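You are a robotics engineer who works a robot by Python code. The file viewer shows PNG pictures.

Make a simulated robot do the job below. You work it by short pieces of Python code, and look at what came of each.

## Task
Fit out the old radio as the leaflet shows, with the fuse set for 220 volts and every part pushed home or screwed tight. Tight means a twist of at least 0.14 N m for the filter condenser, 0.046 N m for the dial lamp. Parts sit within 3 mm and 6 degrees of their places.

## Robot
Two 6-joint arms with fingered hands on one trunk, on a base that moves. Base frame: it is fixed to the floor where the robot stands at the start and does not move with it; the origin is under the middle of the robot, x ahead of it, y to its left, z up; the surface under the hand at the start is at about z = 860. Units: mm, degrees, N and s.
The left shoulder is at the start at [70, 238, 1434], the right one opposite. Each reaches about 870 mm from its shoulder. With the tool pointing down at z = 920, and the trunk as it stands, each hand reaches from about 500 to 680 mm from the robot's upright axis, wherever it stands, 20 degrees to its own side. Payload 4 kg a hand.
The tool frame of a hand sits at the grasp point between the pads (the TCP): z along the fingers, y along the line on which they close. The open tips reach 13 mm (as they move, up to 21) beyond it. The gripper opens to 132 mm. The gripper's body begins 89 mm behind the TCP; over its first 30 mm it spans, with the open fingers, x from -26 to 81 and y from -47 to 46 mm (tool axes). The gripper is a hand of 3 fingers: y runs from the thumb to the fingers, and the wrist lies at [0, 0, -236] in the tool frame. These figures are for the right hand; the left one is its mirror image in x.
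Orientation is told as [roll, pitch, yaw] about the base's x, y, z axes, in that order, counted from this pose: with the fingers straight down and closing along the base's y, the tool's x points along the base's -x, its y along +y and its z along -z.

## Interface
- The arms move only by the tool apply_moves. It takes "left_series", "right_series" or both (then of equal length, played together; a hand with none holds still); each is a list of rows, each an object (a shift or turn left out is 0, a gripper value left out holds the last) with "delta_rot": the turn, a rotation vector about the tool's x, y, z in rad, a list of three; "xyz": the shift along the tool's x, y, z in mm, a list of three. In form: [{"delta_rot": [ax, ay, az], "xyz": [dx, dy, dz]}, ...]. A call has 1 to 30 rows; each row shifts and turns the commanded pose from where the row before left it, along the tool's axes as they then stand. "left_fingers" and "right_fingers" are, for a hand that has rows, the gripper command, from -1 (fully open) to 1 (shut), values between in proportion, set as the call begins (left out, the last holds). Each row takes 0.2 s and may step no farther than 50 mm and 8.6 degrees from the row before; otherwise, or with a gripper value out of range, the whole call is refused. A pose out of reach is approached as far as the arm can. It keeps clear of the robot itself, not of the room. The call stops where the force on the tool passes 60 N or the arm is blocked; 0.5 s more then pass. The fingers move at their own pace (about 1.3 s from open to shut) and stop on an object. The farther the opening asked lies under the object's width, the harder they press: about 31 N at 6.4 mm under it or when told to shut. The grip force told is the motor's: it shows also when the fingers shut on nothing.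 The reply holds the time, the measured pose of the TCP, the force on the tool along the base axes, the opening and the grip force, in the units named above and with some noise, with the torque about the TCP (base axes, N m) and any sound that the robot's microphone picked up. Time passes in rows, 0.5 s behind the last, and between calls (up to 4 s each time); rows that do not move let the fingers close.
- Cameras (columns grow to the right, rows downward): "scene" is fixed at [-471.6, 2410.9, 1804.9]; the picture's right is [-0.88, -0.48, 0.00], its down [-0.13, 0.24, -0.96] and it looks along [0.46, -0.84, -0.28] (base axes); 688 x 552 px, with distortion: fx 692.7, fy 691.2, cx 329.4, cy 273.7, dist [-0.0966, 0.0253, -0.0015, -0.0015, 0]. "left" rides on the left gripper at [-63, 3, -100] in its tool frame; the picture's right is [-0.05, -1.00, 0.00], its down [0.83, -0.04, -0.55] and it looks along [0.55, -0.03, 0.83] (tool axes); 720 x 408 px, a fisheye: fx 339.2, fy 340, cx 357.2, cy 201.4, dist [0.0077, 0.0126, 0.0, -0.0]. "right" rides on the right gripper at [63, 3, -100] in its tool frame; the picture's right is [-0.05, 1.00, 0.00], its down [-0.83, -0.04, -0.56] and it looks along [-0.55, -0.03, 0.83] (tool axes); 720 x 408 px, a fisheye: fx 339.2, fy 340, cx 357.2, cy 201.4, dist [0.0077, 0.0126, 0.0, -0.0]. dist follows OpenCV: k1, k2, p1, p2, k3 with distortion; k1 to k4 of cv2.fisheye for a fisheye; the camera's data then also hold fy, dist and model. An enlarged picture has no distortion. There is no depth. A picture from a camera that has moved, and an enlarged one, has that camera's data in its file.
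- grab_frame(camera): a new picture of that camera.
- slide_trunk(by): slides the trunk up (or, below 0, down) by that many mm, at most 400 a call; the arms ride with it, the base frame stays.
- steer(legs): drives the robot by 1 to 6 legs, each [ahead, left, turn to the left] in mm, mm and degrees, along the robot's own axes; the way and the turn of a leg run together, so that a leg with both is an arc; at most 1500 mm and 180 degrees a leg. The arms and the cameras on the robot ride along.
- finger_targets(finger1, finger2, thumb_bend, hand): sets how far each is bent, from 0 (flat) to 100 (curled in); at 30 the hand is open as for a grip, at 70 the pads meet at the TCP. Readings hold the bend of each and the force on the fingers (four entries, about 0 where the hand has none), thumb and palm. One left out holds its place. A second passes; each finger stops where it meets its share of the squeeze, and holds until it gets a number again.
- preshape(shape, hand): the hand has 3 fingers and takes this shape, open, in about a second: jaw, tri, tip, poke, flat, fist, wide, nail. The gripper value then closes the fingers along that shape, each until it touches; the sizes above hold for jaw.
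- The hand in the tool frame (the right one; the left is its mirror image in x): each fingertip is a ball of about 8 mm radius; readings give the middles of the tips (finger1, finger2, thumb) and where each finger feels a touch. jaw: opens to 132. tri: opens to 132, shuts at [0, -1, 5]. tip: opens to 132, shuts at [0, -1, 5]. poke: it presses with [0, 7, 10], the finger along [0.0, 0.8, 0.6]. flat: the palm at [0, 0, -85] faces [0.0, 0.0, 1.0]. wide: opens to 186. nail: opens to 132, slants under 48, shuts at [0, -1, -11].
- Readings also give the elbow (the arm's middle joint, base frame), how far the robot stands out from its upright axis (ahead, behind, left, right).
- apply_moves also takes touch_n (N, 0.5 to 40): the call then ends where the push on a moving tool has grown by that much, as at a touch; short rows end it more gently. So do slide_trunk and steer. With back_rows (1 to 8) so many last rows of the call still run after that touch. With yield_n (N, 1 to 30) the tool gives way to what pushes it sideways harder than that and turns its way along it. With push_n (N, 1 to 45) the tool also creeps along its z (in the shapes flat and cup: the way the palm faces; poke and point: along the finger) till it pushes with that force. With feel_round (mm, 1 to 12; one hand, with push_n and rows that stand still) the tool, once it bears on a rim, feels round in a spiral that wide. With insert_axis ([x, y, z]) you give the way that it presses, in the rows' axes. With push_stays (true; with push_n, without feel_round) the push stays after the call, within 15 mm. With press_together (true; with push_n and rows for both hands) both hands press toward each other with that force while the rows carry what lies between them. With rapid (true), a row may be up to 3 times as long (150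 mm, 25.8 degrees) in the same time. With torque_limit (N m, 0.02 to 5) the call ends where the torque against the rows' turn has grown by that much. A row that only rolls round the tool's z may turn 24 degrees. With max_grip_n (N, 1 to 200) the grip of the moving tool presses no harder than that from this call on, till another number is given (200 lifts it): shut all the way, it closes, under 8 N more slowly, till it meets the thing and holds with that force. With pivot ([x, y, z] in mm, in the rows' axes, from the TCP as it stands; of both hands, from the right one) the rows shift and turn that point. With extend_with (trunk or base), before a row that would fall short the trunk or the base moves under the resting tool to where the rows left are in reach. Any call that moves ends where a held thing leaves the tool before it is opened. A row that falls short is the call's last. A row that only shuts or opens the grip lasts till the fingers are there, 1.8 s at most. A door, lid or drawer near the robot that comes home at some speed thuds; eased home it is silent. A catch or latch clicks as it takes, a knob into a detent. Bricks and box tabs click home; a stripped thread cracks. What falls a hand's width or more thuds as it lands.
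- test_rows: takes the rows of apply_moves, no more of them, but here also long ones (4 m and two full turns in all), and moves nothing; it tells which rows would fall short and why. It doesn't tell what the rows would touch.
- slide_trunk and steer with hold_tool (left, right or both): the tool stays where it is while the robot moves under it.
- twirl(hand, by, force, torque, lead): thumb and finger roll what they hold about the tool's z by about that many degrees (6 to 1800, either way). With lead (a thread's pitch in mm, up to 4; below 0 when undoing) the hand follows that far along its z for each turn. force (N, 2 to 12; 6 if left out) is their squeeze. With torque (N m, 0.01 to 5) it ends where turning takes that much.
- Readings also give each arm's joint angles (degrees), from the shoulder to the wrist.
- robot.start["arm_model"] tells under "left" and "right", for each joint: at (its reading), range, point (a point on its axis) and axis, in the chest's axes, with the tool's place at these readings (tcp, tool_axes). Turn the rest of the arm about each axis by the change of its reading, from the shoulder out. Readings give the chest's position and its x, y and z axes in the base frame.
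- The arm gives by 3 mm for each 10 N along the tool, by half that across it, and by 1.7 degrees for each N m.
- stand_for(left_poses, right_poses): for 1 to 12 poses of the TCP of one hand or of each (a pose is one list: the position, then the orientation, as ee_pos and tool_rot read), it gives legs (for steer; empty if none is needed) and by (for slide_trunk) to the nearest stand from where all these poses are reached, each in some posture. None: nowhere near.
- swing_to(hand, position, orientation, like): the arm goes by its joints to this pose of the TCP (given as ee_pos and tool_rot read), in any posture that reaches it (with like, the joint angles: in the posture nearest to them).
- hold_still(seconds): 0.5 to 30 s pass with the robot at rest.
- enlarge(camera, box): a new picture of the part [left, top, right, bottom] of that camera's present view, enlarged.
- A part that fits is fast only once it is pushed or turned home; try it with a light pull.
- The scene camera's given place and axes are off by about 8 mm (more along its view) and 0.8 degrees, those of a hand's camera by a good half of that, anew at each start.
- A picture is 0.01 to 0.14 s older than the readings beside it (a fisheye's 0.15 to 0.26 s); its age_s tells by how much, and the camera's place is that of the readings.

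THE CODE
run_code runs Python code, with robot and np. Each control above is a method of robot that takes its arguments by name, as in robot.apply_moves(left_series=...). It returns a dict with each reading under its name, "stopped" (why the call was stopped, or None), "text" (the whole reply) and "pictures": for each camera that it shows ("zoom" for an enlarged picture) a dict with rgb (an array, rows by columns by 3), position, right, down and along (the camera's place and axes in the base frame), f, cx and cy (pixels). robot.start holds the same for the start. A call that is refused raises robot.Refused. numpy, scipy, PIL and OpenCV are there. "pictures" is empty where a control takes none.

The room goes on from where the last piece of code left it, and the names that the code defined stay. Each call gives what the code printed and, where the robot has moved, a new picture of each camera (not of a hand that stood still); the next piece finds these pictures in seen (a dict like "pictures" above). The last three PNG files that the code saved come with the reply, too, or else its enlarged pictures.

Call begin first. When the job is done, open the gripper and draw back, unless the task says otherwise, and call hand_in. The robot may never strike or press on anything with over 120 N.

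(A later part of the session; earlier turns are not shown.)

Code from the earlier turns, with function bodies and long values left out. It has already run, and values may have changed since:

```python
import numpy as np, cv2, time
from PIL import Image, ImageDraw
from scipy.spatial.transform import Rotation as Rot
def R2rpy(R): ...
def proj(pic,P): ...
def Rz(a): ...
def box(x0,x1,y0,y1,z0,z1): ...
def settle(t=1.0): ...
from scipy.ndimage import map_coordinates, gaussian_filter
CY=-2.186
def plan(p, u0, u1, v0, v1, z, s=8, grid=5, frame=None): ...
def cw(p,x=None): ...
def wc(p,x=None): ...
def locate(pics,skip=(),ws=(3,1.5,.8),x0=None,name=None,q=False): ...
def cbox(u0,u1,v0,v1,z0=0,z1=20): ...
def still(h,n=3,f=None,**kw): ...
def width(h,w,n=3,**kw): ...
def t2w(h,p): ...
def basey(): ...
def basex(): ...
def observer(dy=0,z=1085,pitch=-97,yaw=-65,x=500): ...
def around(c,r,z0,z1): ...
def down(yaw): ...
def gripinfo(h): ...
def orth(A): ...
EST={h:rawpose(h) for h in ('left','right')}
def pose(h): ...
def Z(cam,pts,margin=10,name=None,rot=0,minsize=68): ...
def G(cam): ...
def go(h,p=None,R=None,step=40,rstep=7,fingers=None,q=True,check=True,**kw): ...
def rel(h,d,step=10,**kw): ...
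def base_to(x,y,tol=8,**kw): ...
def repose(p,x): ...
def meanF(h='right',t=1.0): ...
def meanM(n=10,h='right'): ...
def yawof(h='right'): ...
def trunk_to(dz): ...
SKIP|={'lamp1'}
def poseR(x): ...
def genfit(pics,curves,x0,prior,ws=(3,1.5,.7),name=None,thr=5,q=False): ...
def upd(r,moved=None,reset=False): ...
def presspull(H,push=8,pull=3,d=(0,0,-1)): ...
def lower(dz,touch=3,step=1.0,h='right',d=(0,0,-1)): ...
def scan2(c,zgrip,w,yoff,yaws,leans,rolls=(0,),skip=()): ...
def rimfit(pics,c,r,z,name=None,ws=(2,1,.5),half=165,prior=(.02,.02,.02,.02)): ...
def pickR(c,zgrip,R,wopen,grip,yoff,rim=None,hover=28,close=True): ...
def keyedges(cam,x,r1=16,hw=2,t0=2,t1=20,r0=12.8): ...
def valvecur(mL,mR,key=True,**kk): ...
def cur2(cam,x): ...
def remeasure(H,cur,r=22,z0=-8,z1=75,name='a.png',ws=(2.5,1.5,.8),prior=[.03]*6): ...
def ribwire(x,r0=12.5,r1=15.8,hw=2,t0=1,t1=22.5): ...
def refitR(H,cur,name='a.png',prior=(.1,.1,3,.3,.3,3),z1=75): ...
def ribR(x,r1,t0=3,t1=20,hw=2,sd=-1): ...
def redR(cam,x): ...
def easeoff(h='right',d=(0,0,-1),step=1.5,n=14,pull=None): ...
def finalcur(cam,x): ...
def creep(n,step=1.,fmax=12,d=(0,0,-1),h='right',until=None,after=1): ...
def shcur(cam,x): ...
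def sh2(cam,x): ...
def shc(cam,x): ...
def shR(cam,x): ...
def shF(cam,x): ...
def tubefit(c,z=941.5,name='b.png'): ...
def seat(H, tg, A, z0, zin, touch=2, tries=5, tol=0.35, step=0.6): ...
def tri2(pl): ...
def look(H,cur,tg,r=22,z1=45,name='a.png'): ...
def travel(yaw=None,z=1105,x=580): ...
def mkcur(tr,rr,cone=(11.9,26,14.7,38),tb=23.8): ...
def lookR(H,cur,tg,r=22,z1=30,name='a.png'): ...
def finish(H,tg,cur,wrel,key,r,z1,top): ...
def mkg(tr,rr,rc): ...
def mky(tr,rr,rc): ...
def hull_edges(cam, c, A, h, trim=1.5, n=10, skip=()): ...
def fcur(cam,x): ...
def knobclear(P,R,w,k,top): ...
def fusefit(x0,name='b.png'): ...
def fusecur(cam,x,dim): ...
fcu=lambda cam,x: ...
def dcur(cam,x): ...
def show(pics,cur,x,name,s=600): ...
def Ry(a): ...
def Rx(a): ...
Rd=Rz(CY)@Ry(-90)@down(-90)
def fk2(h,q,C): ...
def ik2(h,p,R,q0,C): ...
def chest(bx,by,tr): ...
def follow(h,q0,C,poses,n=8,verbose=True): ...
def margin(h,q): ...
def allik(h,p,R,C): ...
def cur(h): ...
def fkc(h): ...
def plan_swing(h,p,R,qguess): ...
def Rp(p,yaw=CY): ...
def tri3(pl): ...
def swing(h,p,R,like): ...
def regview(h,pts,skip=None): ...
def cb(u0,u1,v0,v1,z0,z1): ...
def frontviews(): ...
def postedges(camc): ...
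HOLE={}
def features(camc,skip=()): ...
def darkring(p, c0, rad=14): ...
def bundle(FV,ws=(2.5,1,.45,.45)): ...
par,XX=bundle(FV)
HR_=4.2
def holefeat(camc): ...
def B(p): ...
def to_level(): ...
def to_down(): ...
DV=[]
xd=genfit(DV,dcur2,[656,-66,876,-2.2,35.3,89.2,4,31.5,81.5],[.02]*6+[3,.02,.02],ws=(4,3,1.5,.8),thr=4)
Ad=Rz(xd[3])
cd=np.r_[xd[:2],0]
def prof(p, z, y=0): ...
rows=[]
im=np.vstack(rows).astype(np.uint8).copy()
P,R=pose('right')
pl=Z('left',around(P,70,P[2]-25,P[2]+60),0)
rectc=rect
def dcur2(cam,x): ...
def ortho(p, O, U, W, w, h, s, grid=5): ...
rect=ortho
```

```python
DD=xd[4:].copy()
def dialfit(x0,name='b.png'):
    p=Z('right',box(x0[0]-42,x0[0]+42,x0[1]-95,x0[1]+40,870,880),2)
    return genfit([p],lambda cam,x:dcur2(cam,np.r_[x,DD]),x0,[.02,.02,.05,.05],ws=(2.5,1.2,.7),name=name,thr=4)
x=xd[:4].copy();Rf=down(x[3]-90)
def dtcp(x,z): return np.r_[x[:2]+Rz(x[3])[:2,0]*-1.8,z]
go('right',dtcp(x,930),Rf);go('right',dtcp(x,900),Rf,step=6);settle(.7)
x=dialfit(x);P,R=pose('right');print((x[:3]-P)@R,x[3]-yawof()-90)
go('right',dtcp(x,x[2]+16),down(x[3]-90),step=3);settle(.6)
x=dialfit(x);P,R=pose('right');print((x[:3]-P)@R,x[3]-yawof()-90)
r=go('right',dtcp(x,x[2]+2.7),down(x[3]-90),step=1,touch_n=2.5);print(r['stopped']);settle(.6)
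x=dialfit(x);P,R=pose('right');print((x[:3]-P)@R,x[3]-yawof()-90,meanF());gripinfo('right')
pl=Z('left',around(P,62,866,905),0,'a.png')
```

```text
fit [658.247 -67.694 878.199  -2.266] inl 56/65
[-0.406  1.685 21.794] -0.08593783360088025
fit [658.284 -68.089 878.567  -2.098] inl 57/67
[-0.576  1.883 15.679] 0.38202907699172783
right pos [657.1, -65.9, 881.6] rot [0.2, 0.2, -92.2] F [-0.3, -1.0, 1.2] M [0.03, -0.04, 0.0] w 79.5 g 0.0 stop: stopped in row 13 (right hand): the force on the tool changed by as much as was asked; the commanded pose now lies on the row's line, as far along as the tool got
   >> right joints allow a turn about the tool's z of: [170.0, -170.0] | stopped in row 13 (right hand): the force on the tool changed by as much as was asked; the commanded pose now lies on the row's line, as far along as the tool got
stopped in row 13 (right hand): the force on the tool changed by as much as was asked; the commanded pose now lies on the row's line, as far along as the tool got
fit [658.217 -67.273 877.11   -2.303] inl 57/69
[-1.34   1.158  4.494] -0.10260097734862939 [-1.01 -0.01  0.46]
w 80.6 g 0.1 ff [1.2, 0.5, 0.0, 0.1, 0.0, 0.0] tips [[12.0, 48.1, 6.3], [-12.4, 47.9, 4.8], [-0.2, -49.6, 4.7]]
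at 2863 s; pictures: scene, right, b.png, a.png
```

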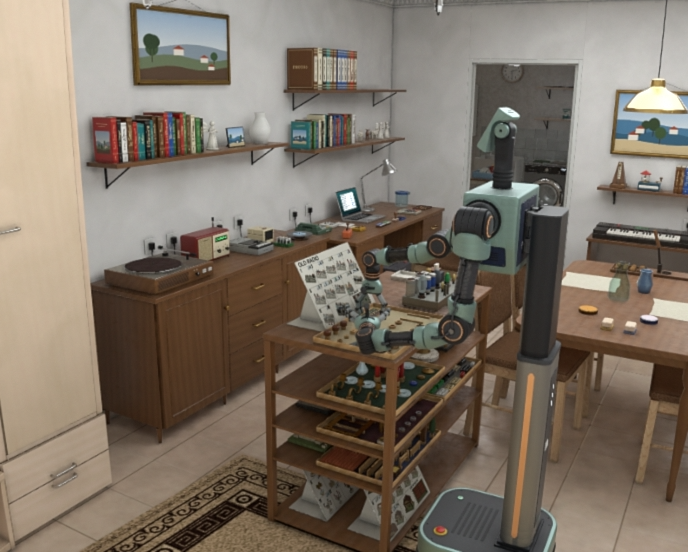

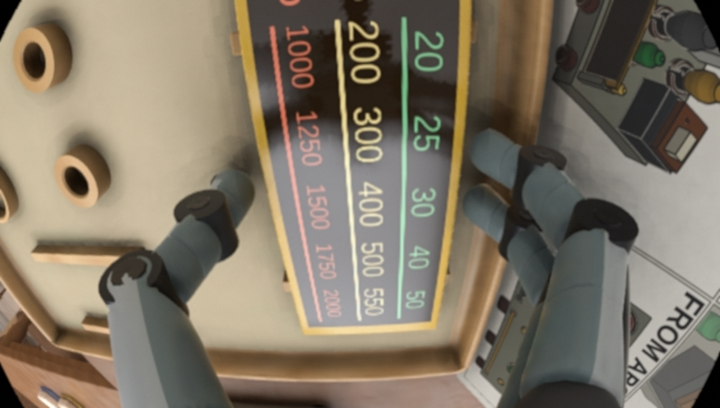

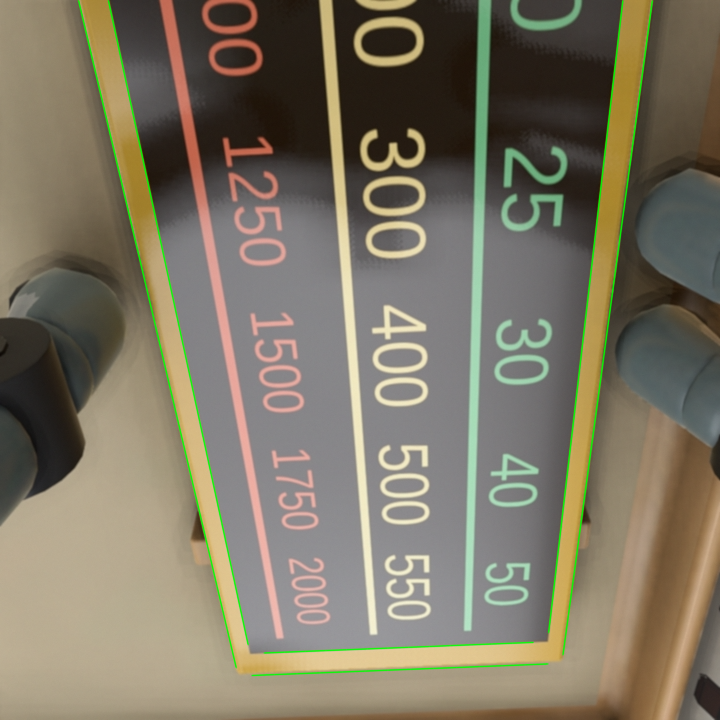

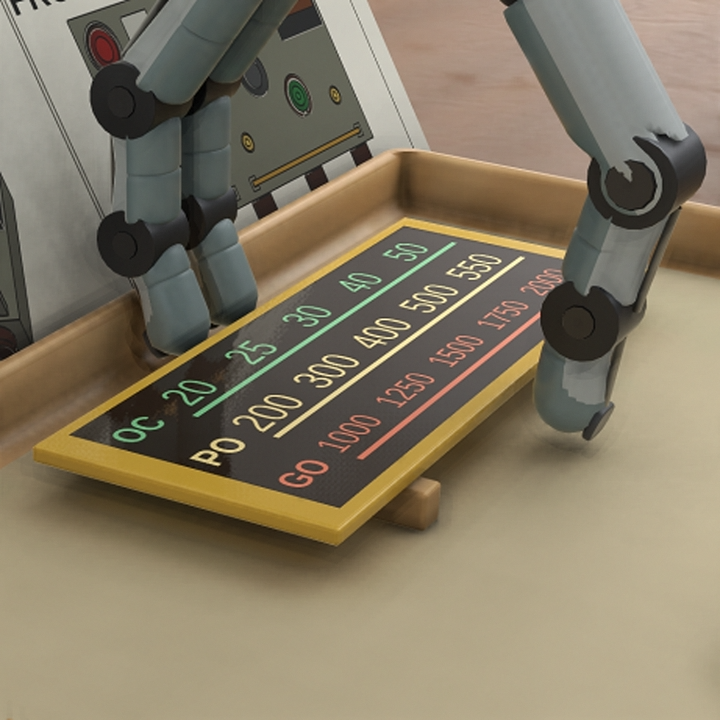

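```python
rel('right',[-2.5,-1.2,0],1,check=False);print(meanF());gripinfo('right')
r=lower(2,2.5,.5);settle(.6)
x=dialfit(x);P,R=pose('right');print((x[:3]-P)@R,x[3]-yawof()-90,meanF());gripinfo('right')
still('right',8,1.0,max_grip_n=6);still('right',4);gripinfo('right');print(meanF())
x=dialfit(x-[2,0,0,0]);P,R=pose('right');print((x[:3]-P)@R,x[3]-yawof()-90)
pl=Z('left',around(P,62,866,905),0,'a.png')
```

```text
[ 0.23  0.3  -0.01]
w 81.0 g 0.1 ff [0.0, 0.0, 0.0, 0.0, 0.0, 0.1] tips [[12.0, 48.4, 5.3], [-12.4, 47.9, 4.8], [-0.2, -49.6, 4.7]]
moved [-0. -0. -2.] F [0.8, 0.5, -0.5] stop 
fit [657.995 -67.021 877.578  -2.291] inl 57/68
[0.283 3.411 2.118] -0.09065530225799989 [-0.16  0.08  0.27]
w 81.0 g 0.0 ff [0.0, 0.1, 0.0, 0.0, 0.0, 0.1] tips [[12.0, 48.4, 5.3], [-12.4, 47.9, 4.8], [-0.2, -49.6, 4.7]]
w 67.9 g 6.4 ff [2.9, 2.9, 0.0, 0.0, 5.9, 0.1] tips [[11.8, 41.7, 4.8], [-11.6, 41.0, 5.2], [0.1, -44.2, 4.0]]
[-0.36  0.32  0.08]
fit [655.078 -75.282 872.034  -2.168] inl 46/60
[-7.971  0.756  7.703] 0.03189293664588888
at 2872 s; pictures: scene, right, b.png, a.png
```

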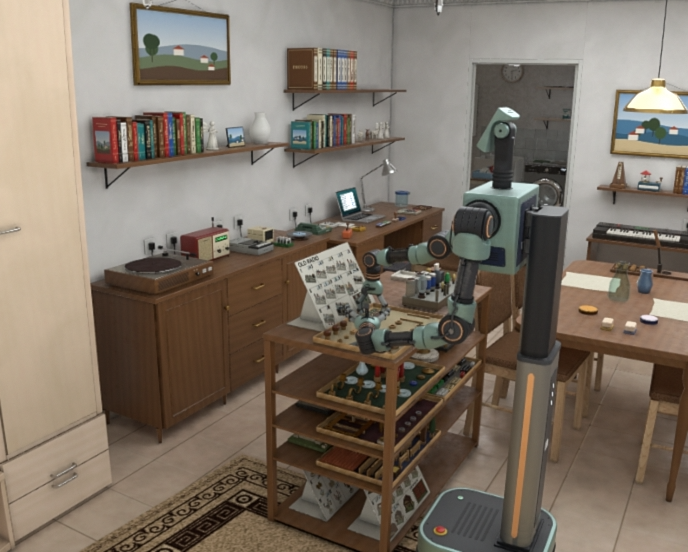

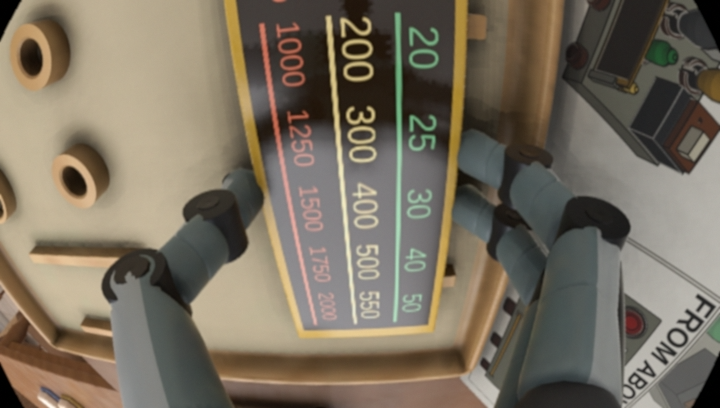

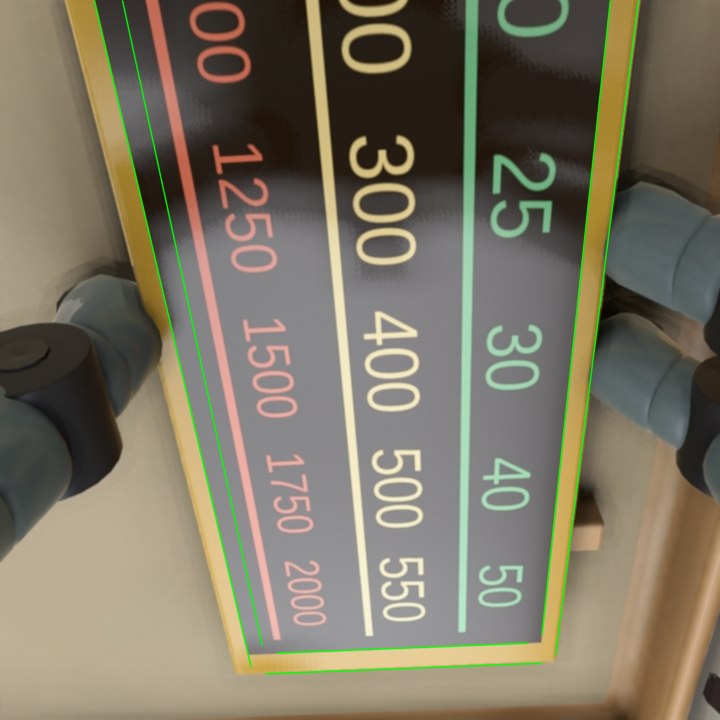

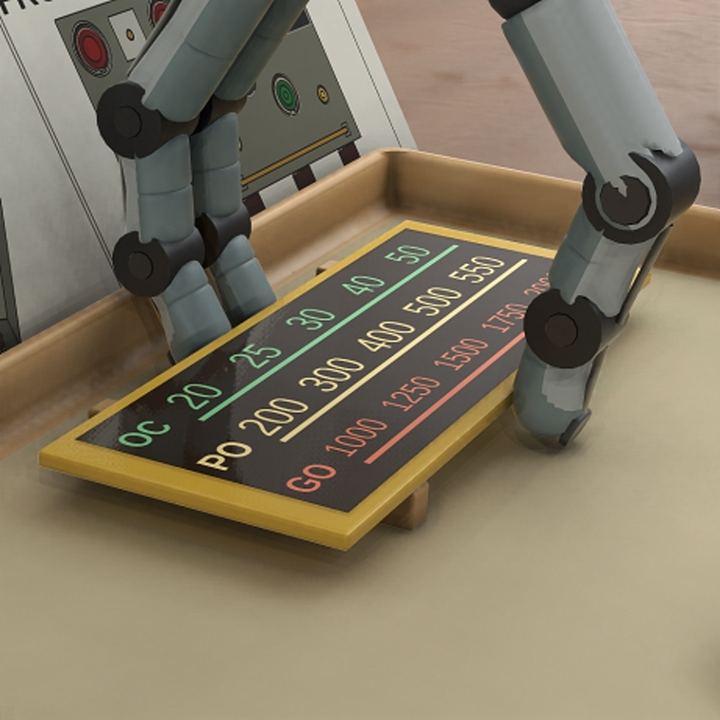

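```python
still('right',6,1.0,max_grip_n=14);still('right',4);gripinfo('right')
r=rel('right',[-3,0,8],1.5);settle(1.5);gripinfo('right');print(meanF(),meanM())
def dialcur(cam,x):
    # x: centre of the printed face, A columns: up (short axis), left (long axis), face normal
    A=x_A(x);return hull_edges(cam,x[:3]-A[:,2]*2,A,[35.44,89.34,2],trim=3,n=14)+(rectc(x[:3],A,31.77,81.6) if (cam-x[:3])@A[:,2]>15 else [])
def setframe(A0):
    global x_A
    x_A=lambda x:A0@Rot.from_rotvec(np.radians(x[3:6])).as_matrix()
def dialhand(HD,pics,prior=[.05]*6,ws=(2.5,1.2,.7),name='a.png',cur=None):
    cur=cur or dialcur
    P,R=pose('right');setframe(R@HD[1]);x0=np.r_[P+R@HD[0],0,0,0]
    x=genfit(pics,cur,x0,prior,ws=ws,thr=4,q=True);A=x_A(x);HD=(R.T@(x[:3]-P),R.T@A)
    print('in hand',HD[0].round(2),'moved',((x-x0)[:3]@R).round(2),x[3:].round(2))
    if name: show(pics,cur,x,name,s=720 if len(pics)<3 else 600)
    return HD
HD=(np.array([0.3,-1.3,2.2]),np.array([[0,1,0],[1,0,0],[0,0,-1.]]))
def dpicR(): return Z('right',t2w('right',box(-95,45,-42,42,0,6)),2)
HD=dialhand(HD,[dpicR()])
P,R=pose('right');pl=Z('left',around(P,62,866,905),0,'b.png')
```

```text
w 66.6 g 14.7 ff [6.7, 6.7, 0.1, 0.0, 13.5, 0.0] tips [[11.8, 41.7, 4.8], [-11.6, 41.0, 5.2], [0.5, -43.5, 4.1]]
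w 66.6 g 13.9 ff [6.6, 6.8, 0.0, 0.0, 13.4, 0.0] tips [[11.8, 41.7, 4.8], [-11.6, 41.0, 5.2], [0.5, -43.5, 4.1]]
[-0.05 -0.06 -1.41] (array([-0.004, -0.006,  0.005]), array([ 0.047, -0.108, -1.172]))
in hand [ 0.22 -0.66  1.94] moved [-0.08  0.64 -0.26] [-0.37  0.38  0.  ]
at 2884 s; pictures: scene, right, a.png, b.png
```

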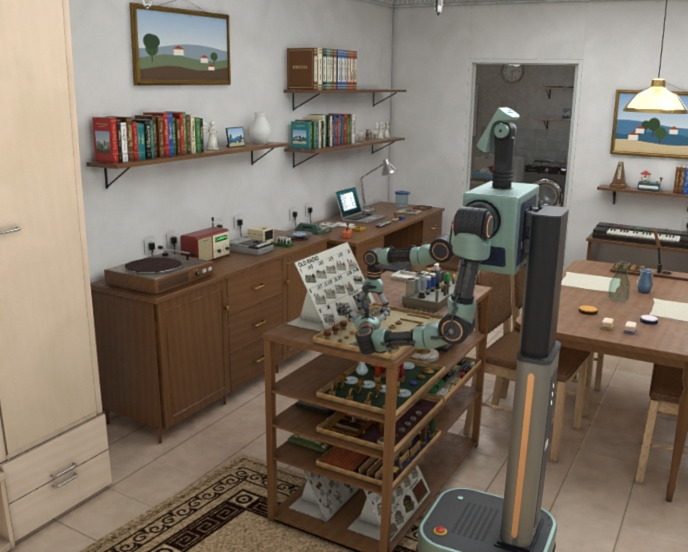

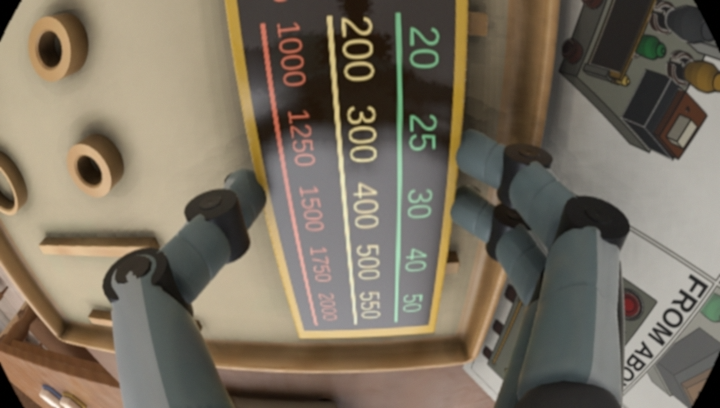

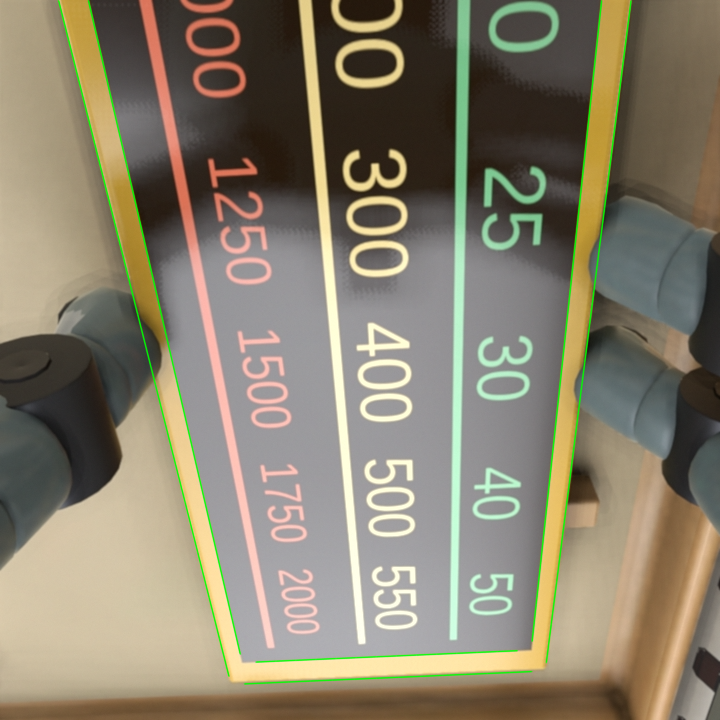

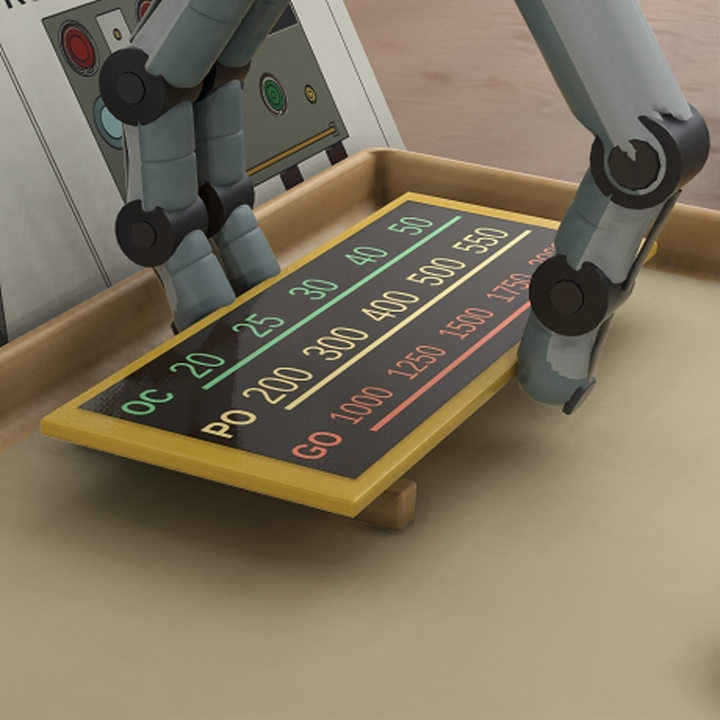

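```python
P,R=pose('right');go('right',[P[0]-10,P[1],930],R,step=8);go('right',[610,-75,1015],down(-90),step=15)
trunk_to(50);travel(-90);gripinfo('right')
base_to(-59,-211);gripinfo('right')
def to_level():
    go('right',B([500,-515,1080]),Rp(20,0),step=20,rstep=4);go('right',B([450,-510,1060]),Rp(45,0),step=20,rstep=4);go('right',B([430,-510,1050]),Rp(58,0),step=20,rstep=4)
    swing('right',B([425,-510,1055]),Rp(90,0),[-26.3,8.7,0,97.8,12.7,18.4,-5.3])
to_level();gripinfo('right')
HD=dialhand(HD,[dpicR()],name='b.png')
def toolD(HD,c,A): R=A@HD[1].T;return np.array(c)-R@HD[0],R
def heldD(HD): P,R=pose('right');return P+R@HD[0],R@HD[1]
AD=Rz(CY)@np.array([[0,0,1.],[0,1,0],[-1,0,0]]).T   # columns: up, left, face normal (to the front)
def dialat(zb,du=0,dv=0): return cw([-131.7-2+du,-195.35+dv,zb+35.44])
P1,R1=toolD(HD,dialat(75),AD);print(P1,R2rpy(R1))
go('right',P1,R1,step=10,rstep=3);settle(.7)
g=G('left');Image.fromarray(g['rgb']).save('c.png')
```

```text
w 66.6 g 14.2 ff [6.6, 6.8, 0.0, 0.1, 13.4, 0.1] tips [[11.8, 41.7, 4.8], [-11.6, 41.0, 5.2], [0.5, -43.5, 4.1]]
base [-57.6, -213.8, 0.0]
w 66.2 g 14.6 ff [7.0, 7.1, 0.0, 0.0, 14.2, 0.1] tips [[11.8, 41.7, 4.8], [-11.6, 41.0, 5.2], [0.5, -43.5, 4.1]]
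swung [426.7, -512.2, 1054.9] [89.7, 0.1, -90.1] [-25.5, 8.7, 0.0, 97.5, 11.7, 17.8, -3.9]
w 66.2 g 13.8 ff [6.9, 6.8, 0.0, 0.0, 15.2, 0.1] tips [[11.9, 39.6, 4.9], [-12.6, 39.9, 5.3], [0.5, -43.5, 4.1]]
in hand [ 0.23 -1.12  2.28] moved [ 0.01 -0.46  0.34] [-0.03 -0.2  -0.02]
[ 440.93  -505.49  1015.656] [ 90.185  -0.017 -91.787]
at 2905 s; pictures: scene, right, left, b.png, c.png
```

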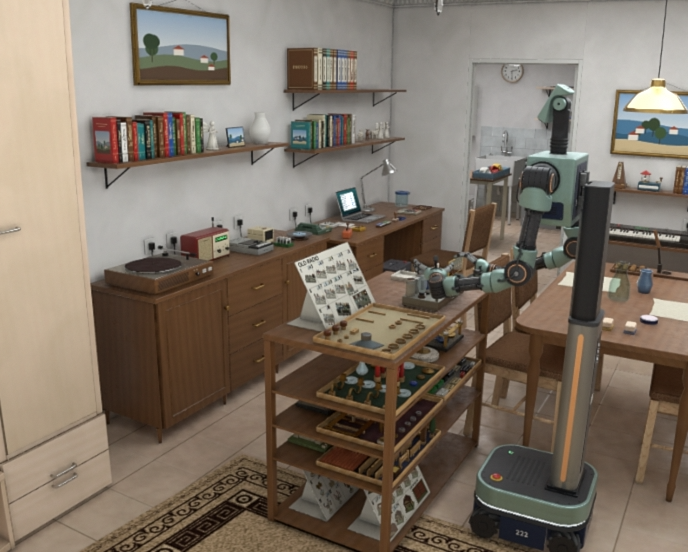

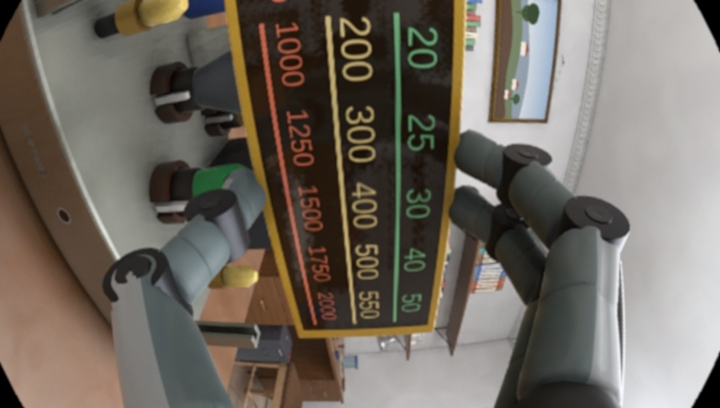

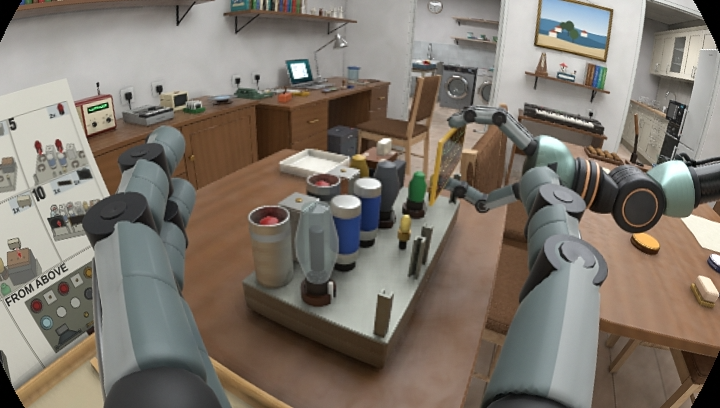

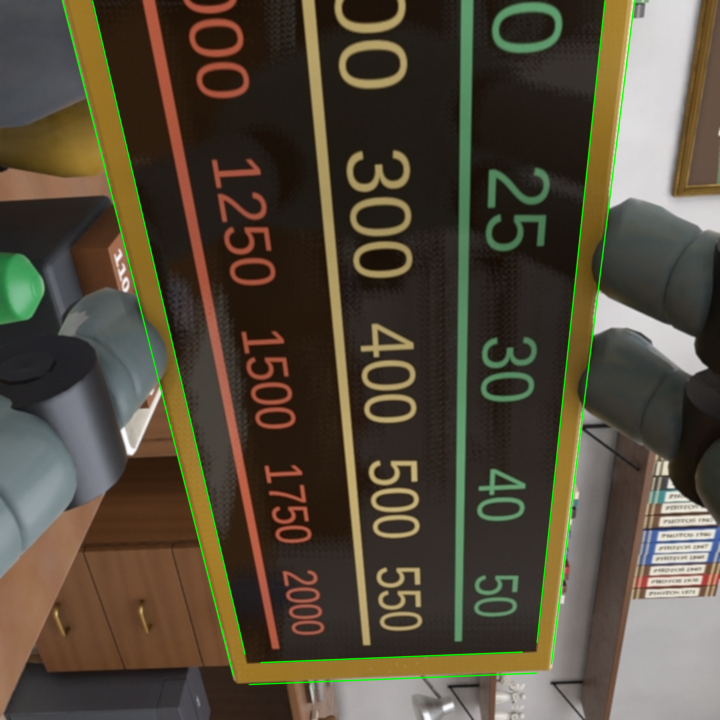

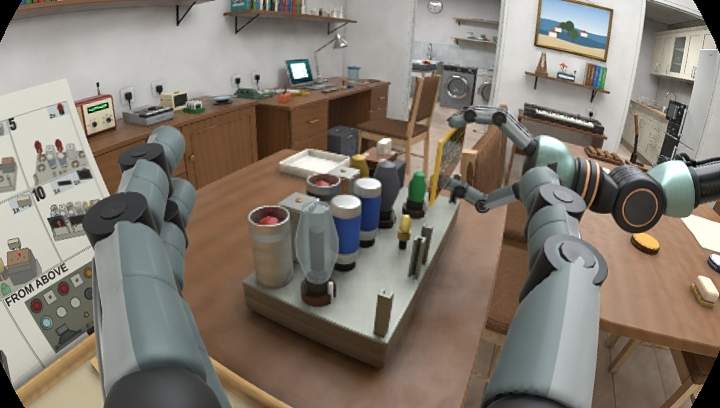

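```python
observer(x=545);settle(.6);print(wc(G('left')['position']))
P1,R1=toolD(HD,dialat(60),AD);go('right',P1,R1,step=4,touch_n=3);settle(.5)
def sync2(name=None,q=True,ws=(3,1.5,.8)):
    settle(.6);h='right'
    wide=[w for w in [Z(h,cb(-143,-30,-300,-120,-25,55),0),Z(h,cb(-143,-30,-150,25,-25,55),0)] if w is not None]
    x=locate(wide,SKIP,ws,q=q,name=name)
    if np.abs(x[:3]).max()>5 or np.abs(x[3:]).max()>1: raise RuntimeError('sync far off %s'%x)
    P,R=pose(h);o=cw(wc(P,x));Rn=np.array([cw(wc(P+R[:,i],x))-o for i in range(3)]).T
    EST[h]=(o,orth(Rn));return x
def lviews(*ptss):
    wide=[Z('left',cbox(-140,25,-150,25),0),Z('left',cbox(-140,25,-300,-125),0)];zs=[Z('left',pts,0) for pts in ptss]
    x=locate(wide+zs,SKIP,(4,2,.8),q=True);return [repose(z,x) for z in zs]
sync2('c.png',q=False)
pl=lviews(cb(-150,-115,-290,-100,35,135))[0];pr=dpicR()
HD=dialhand(HD,[pr,pl],ws=(2,1.2,.7))
def dstate(HD,hl=89.34,hh=35.44):
    c,A=heldD(HD);L=wc(c-A[:,0]*hh+A[:,1]*hl-A[:,2]*2);Rr=wc(c-A[:,0]*hh-A[:,1]*hl-A[:,2]*2);T=wc(c+A[:,0]*hh-A[:,2]*2)
    print('bottom left',L.round(2),'bottom right',Rr.round(2),'top u',T[0].round(2));return L,Rr
dstate(HD)
```

```text
[-147.81   216.169  230.483]
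chassis offset [ 0.504 -0.438  1.234 -0.113 -0.244 -0.22 ] inliers 256/334 {'grey': 38, 'green': 12, 'p2': 32, 'p3': 27, 'cond1*': 71, 'cond2*': 13, 'P2': 11, 'P3': 12, 'P4': 12, 'k1': 26}
in hand [ 0.89 -1.35  2.75] moved [ 0.66 -0.23  0.47] [-0.25 -0.33  0.2 ]
bottom left [-131.12 -105.49   58.49] bottom right [-131.   -284.17   59.19] top u -131.57
at 2910 s; pictures: scene, right, left, c.png, a.png
```

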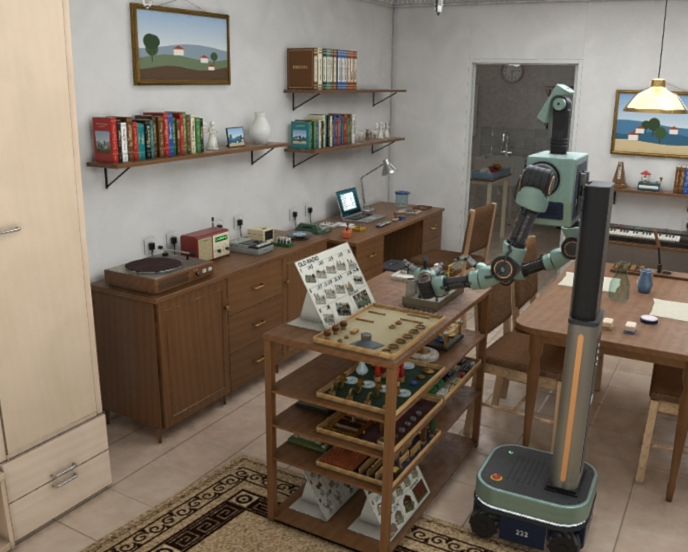

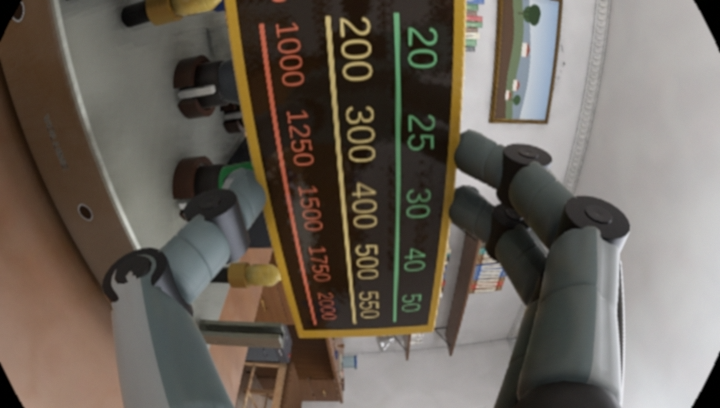

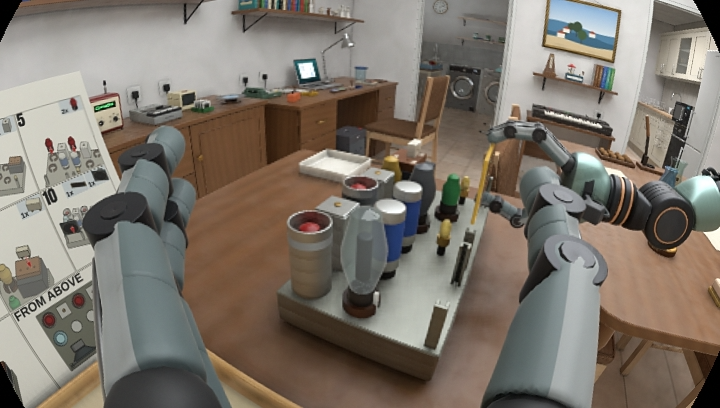

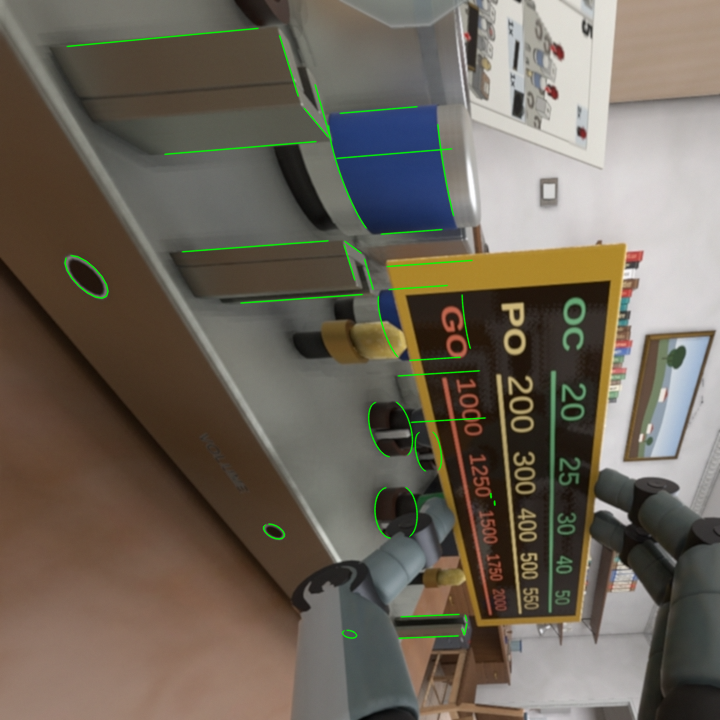

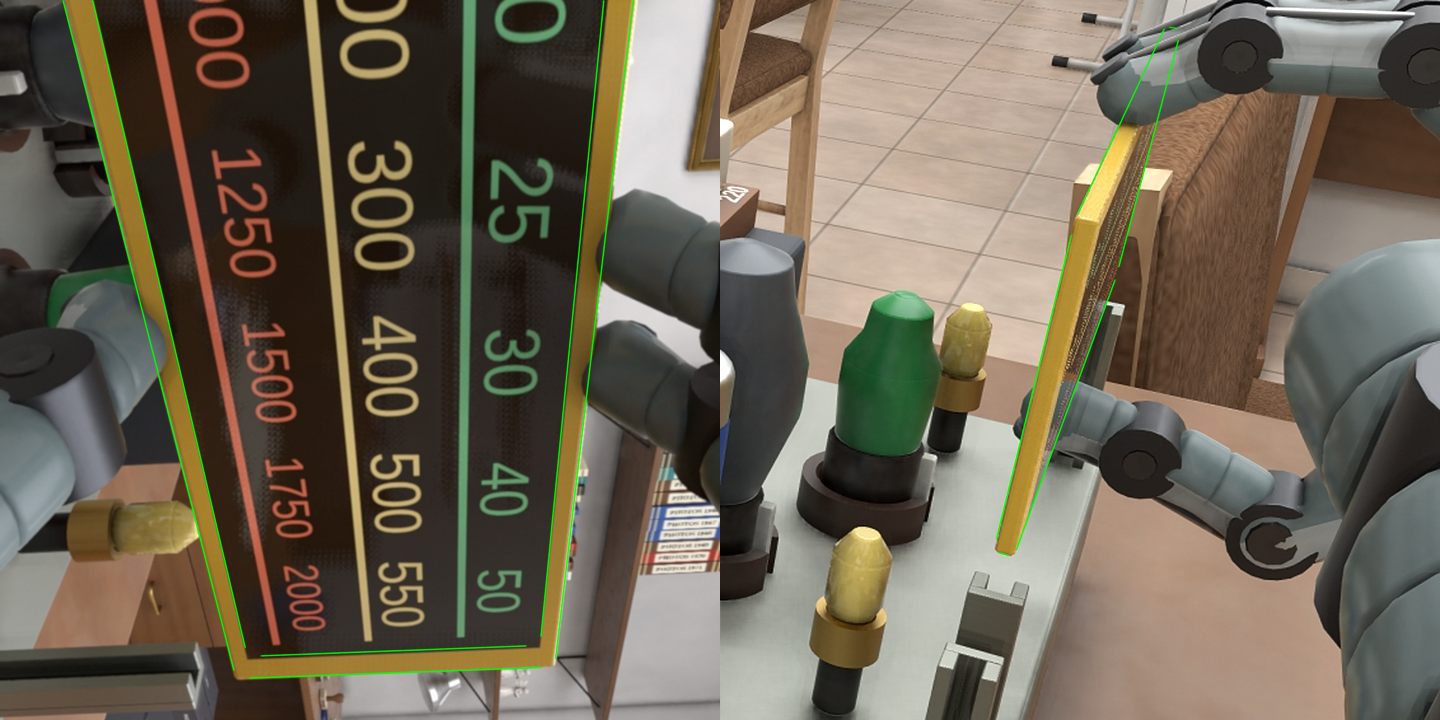

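```python
import inspect
print(sync2().round(2))
pl=lviews(cb(-150,-115,-290,-100,35,135))[0]
HD=dialhand(HD,[dpicR(),pl]);dstate(HD)
print(pose('right'), wc(pose('right')[0]))
r=robot.grab_frame(camera='right');Image.fromarray(r['pictures']['right']['rgb']).save('b.png')
r=robot.grab_frame(camera='left');Image.fromarray(r['pictures']['left']['rgb']).save('c.png')
```

```text
[ 0.2  -0.18  0.21 -0.08 -0.14 -0.11]
in hand [ 1.08 -1.34  2.68] moved [ 0.18  0.02 -0.07] [-0.02 -0.04 -0.04]
bottom left [-131.1  -105.36   58.57] bottom right [-130.94 -284.04   59.09] top u -131.56
(array([ 440.949, -505.595,  999.676]), array([[ 0.026, -0.004,  1.   ],
       [ 1.   ,  0.001, -0.026],
       [-0.   ,  1.   ,  0.004]])) [-135.962 -195.705   95.576]
at 2911 s; pictures: scene, a.png, b.png, c.png
```

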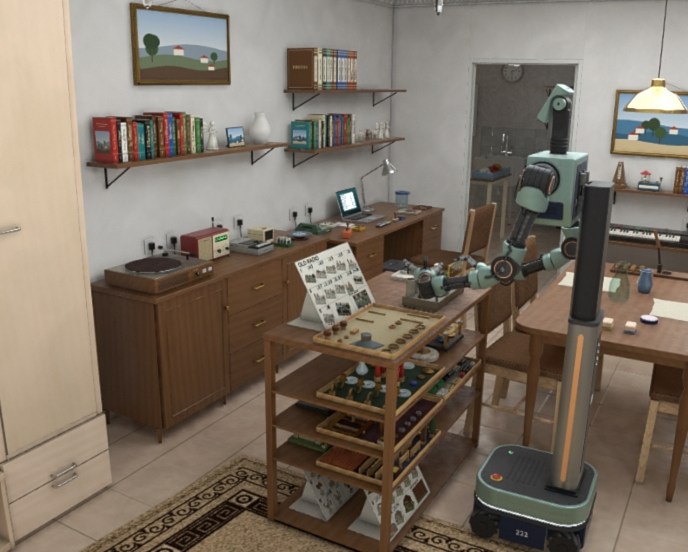

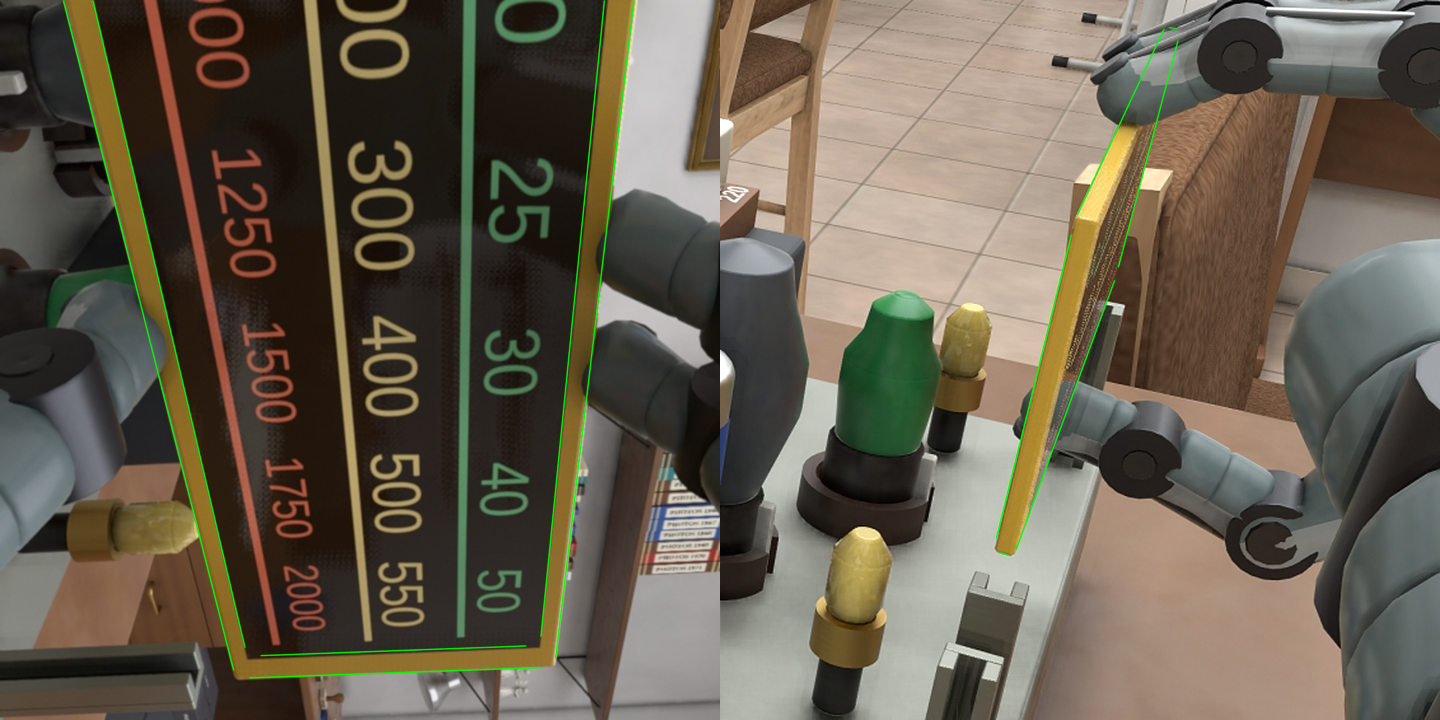

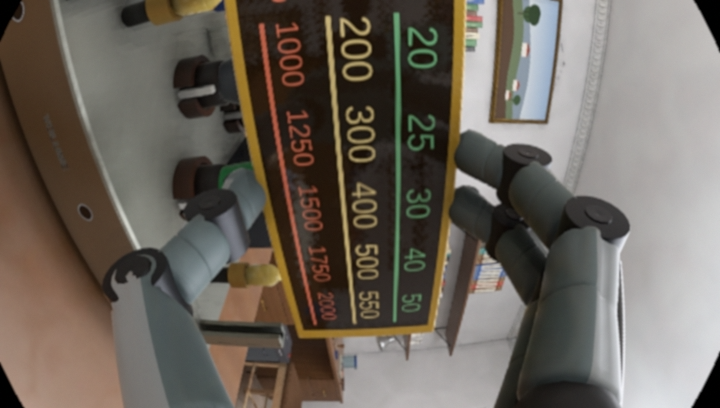

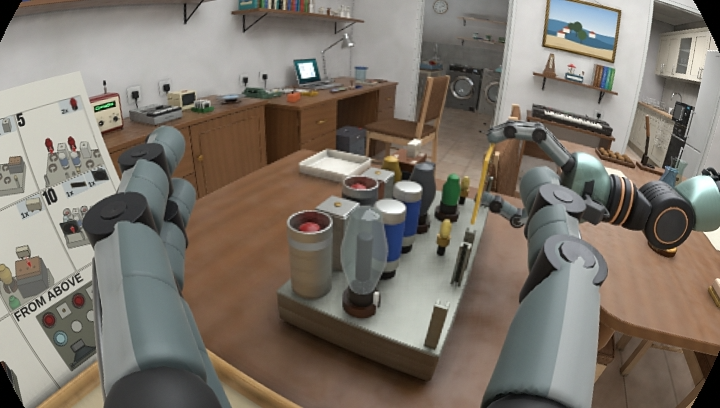

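```python
p,R=toolD(HD,dialat(52.5),AD);print(p.round(2),pose('right')[0].round(2))
go('right',p,R,step=3,rstep=1)
print(sync2().round(2))
pl=lviews(cb(-150,-115,-290,-100,35,135))[0]
HD=dialhand(HD,[dpicR(),pl]);dstate(HD);print(meanF())
```

```text
[ 440.52 -506.33  993.38] [ 440.95 -505.6   999.68]
[-0.02 -0.51  0.55 -0.2  -0.18 -0.2 ]
in hand [ 0.88 -1.33  2.73] moved [-0.19  0.01  0.05] [ 0.03  0.16 -0.01]
bottom left [-131.36 -106.14   52.16] bottom right [-131.2  -284.82   51.79] top u -130.92
[ 0.09  0.09 -1.3 ]
at 2913 s; pictures: scene, right, a.png
```

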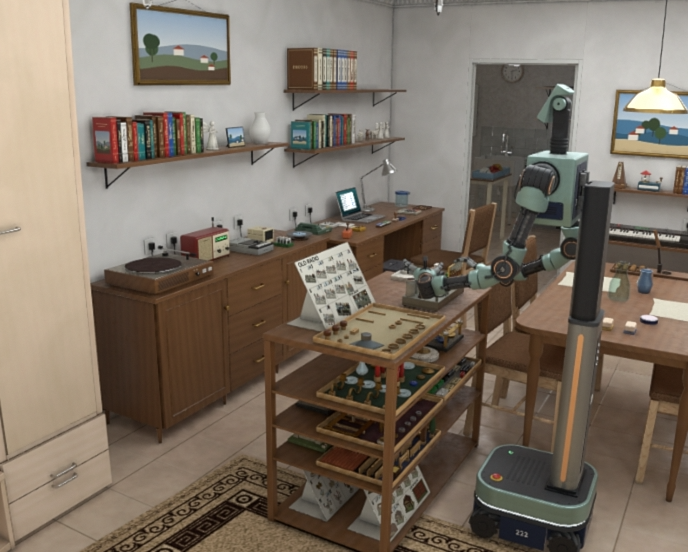

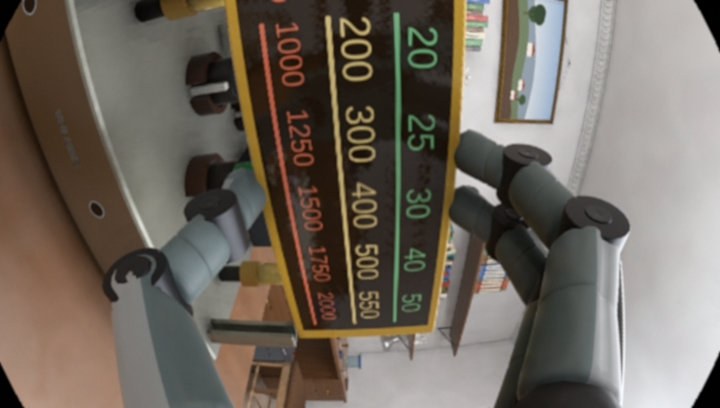

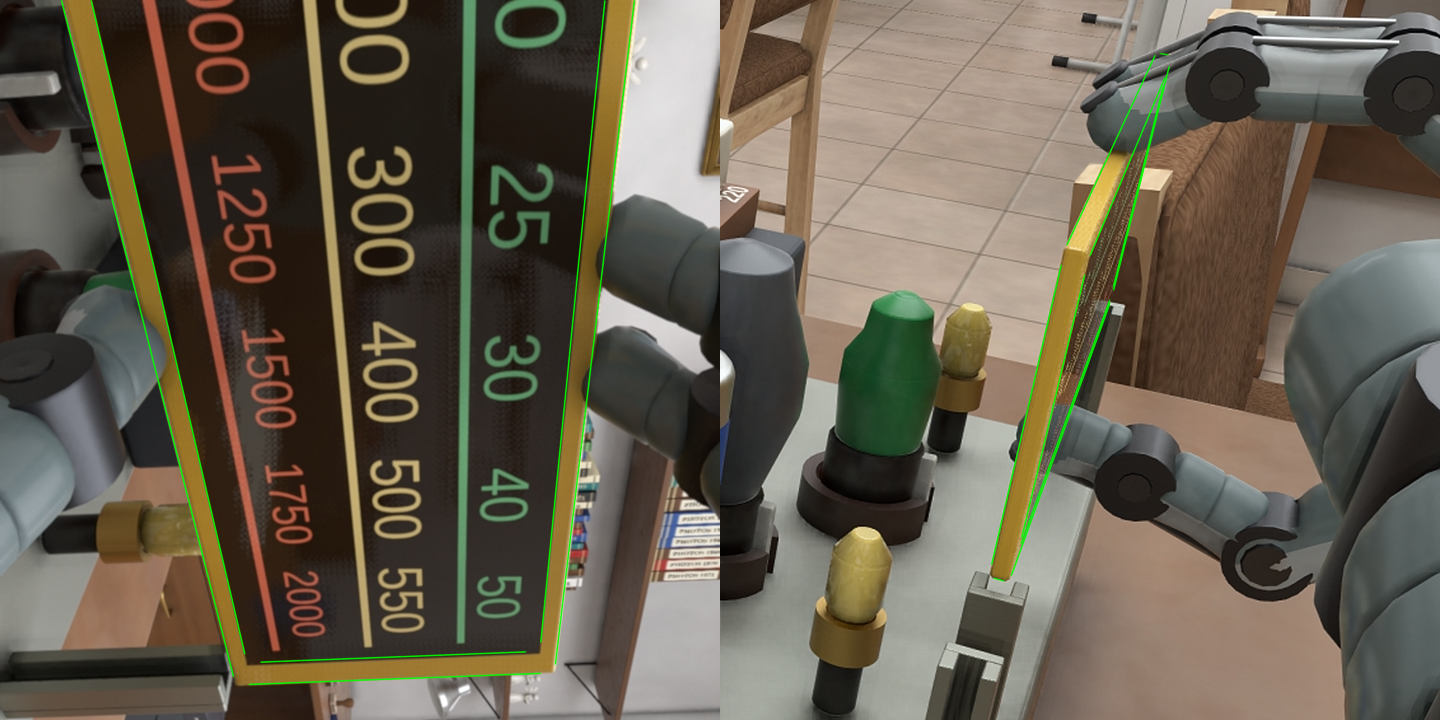

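```python
p,R=toolD(HD,dialat(52.0),AD)
go('right',p,R,step=3,rstep=1)
settle(.5);F0=meanF();print(F0)
lower(8,touch=2.5,step=.7)
settle(.5);print(meanF(),meanM())
print(sync2().round(2))
pl=lviews(cb(-150,-115,-290,-100,25,125))[0]
HD=dialhand(HD,[dpicR(),pl]);dstate(HD)
```

```text
[-0.23  0.03 -1.02]
moved [ 0.   0.1 -7.9] F [0.0, 0.4, -0.3] stop 
[-0.52  1.08 -1.33] (array([0.015, 0.037, 0.006]), array([-0.543,  0.847, -0.93 ]))
[-0.07  0.23  1.23 -0.19 -0.12 -0.15]
in hand [ 0.09 -1.24  2.7 ] moved [-0.79  0.09 -0.03] [-0.04  0.12 -0.13]
bottom left [-131.12 -106.95   43.83] bottom right [-131.24 -285.63   43.54] top u -131.4
at 2926 s; pictures: scene, right, a.png
```

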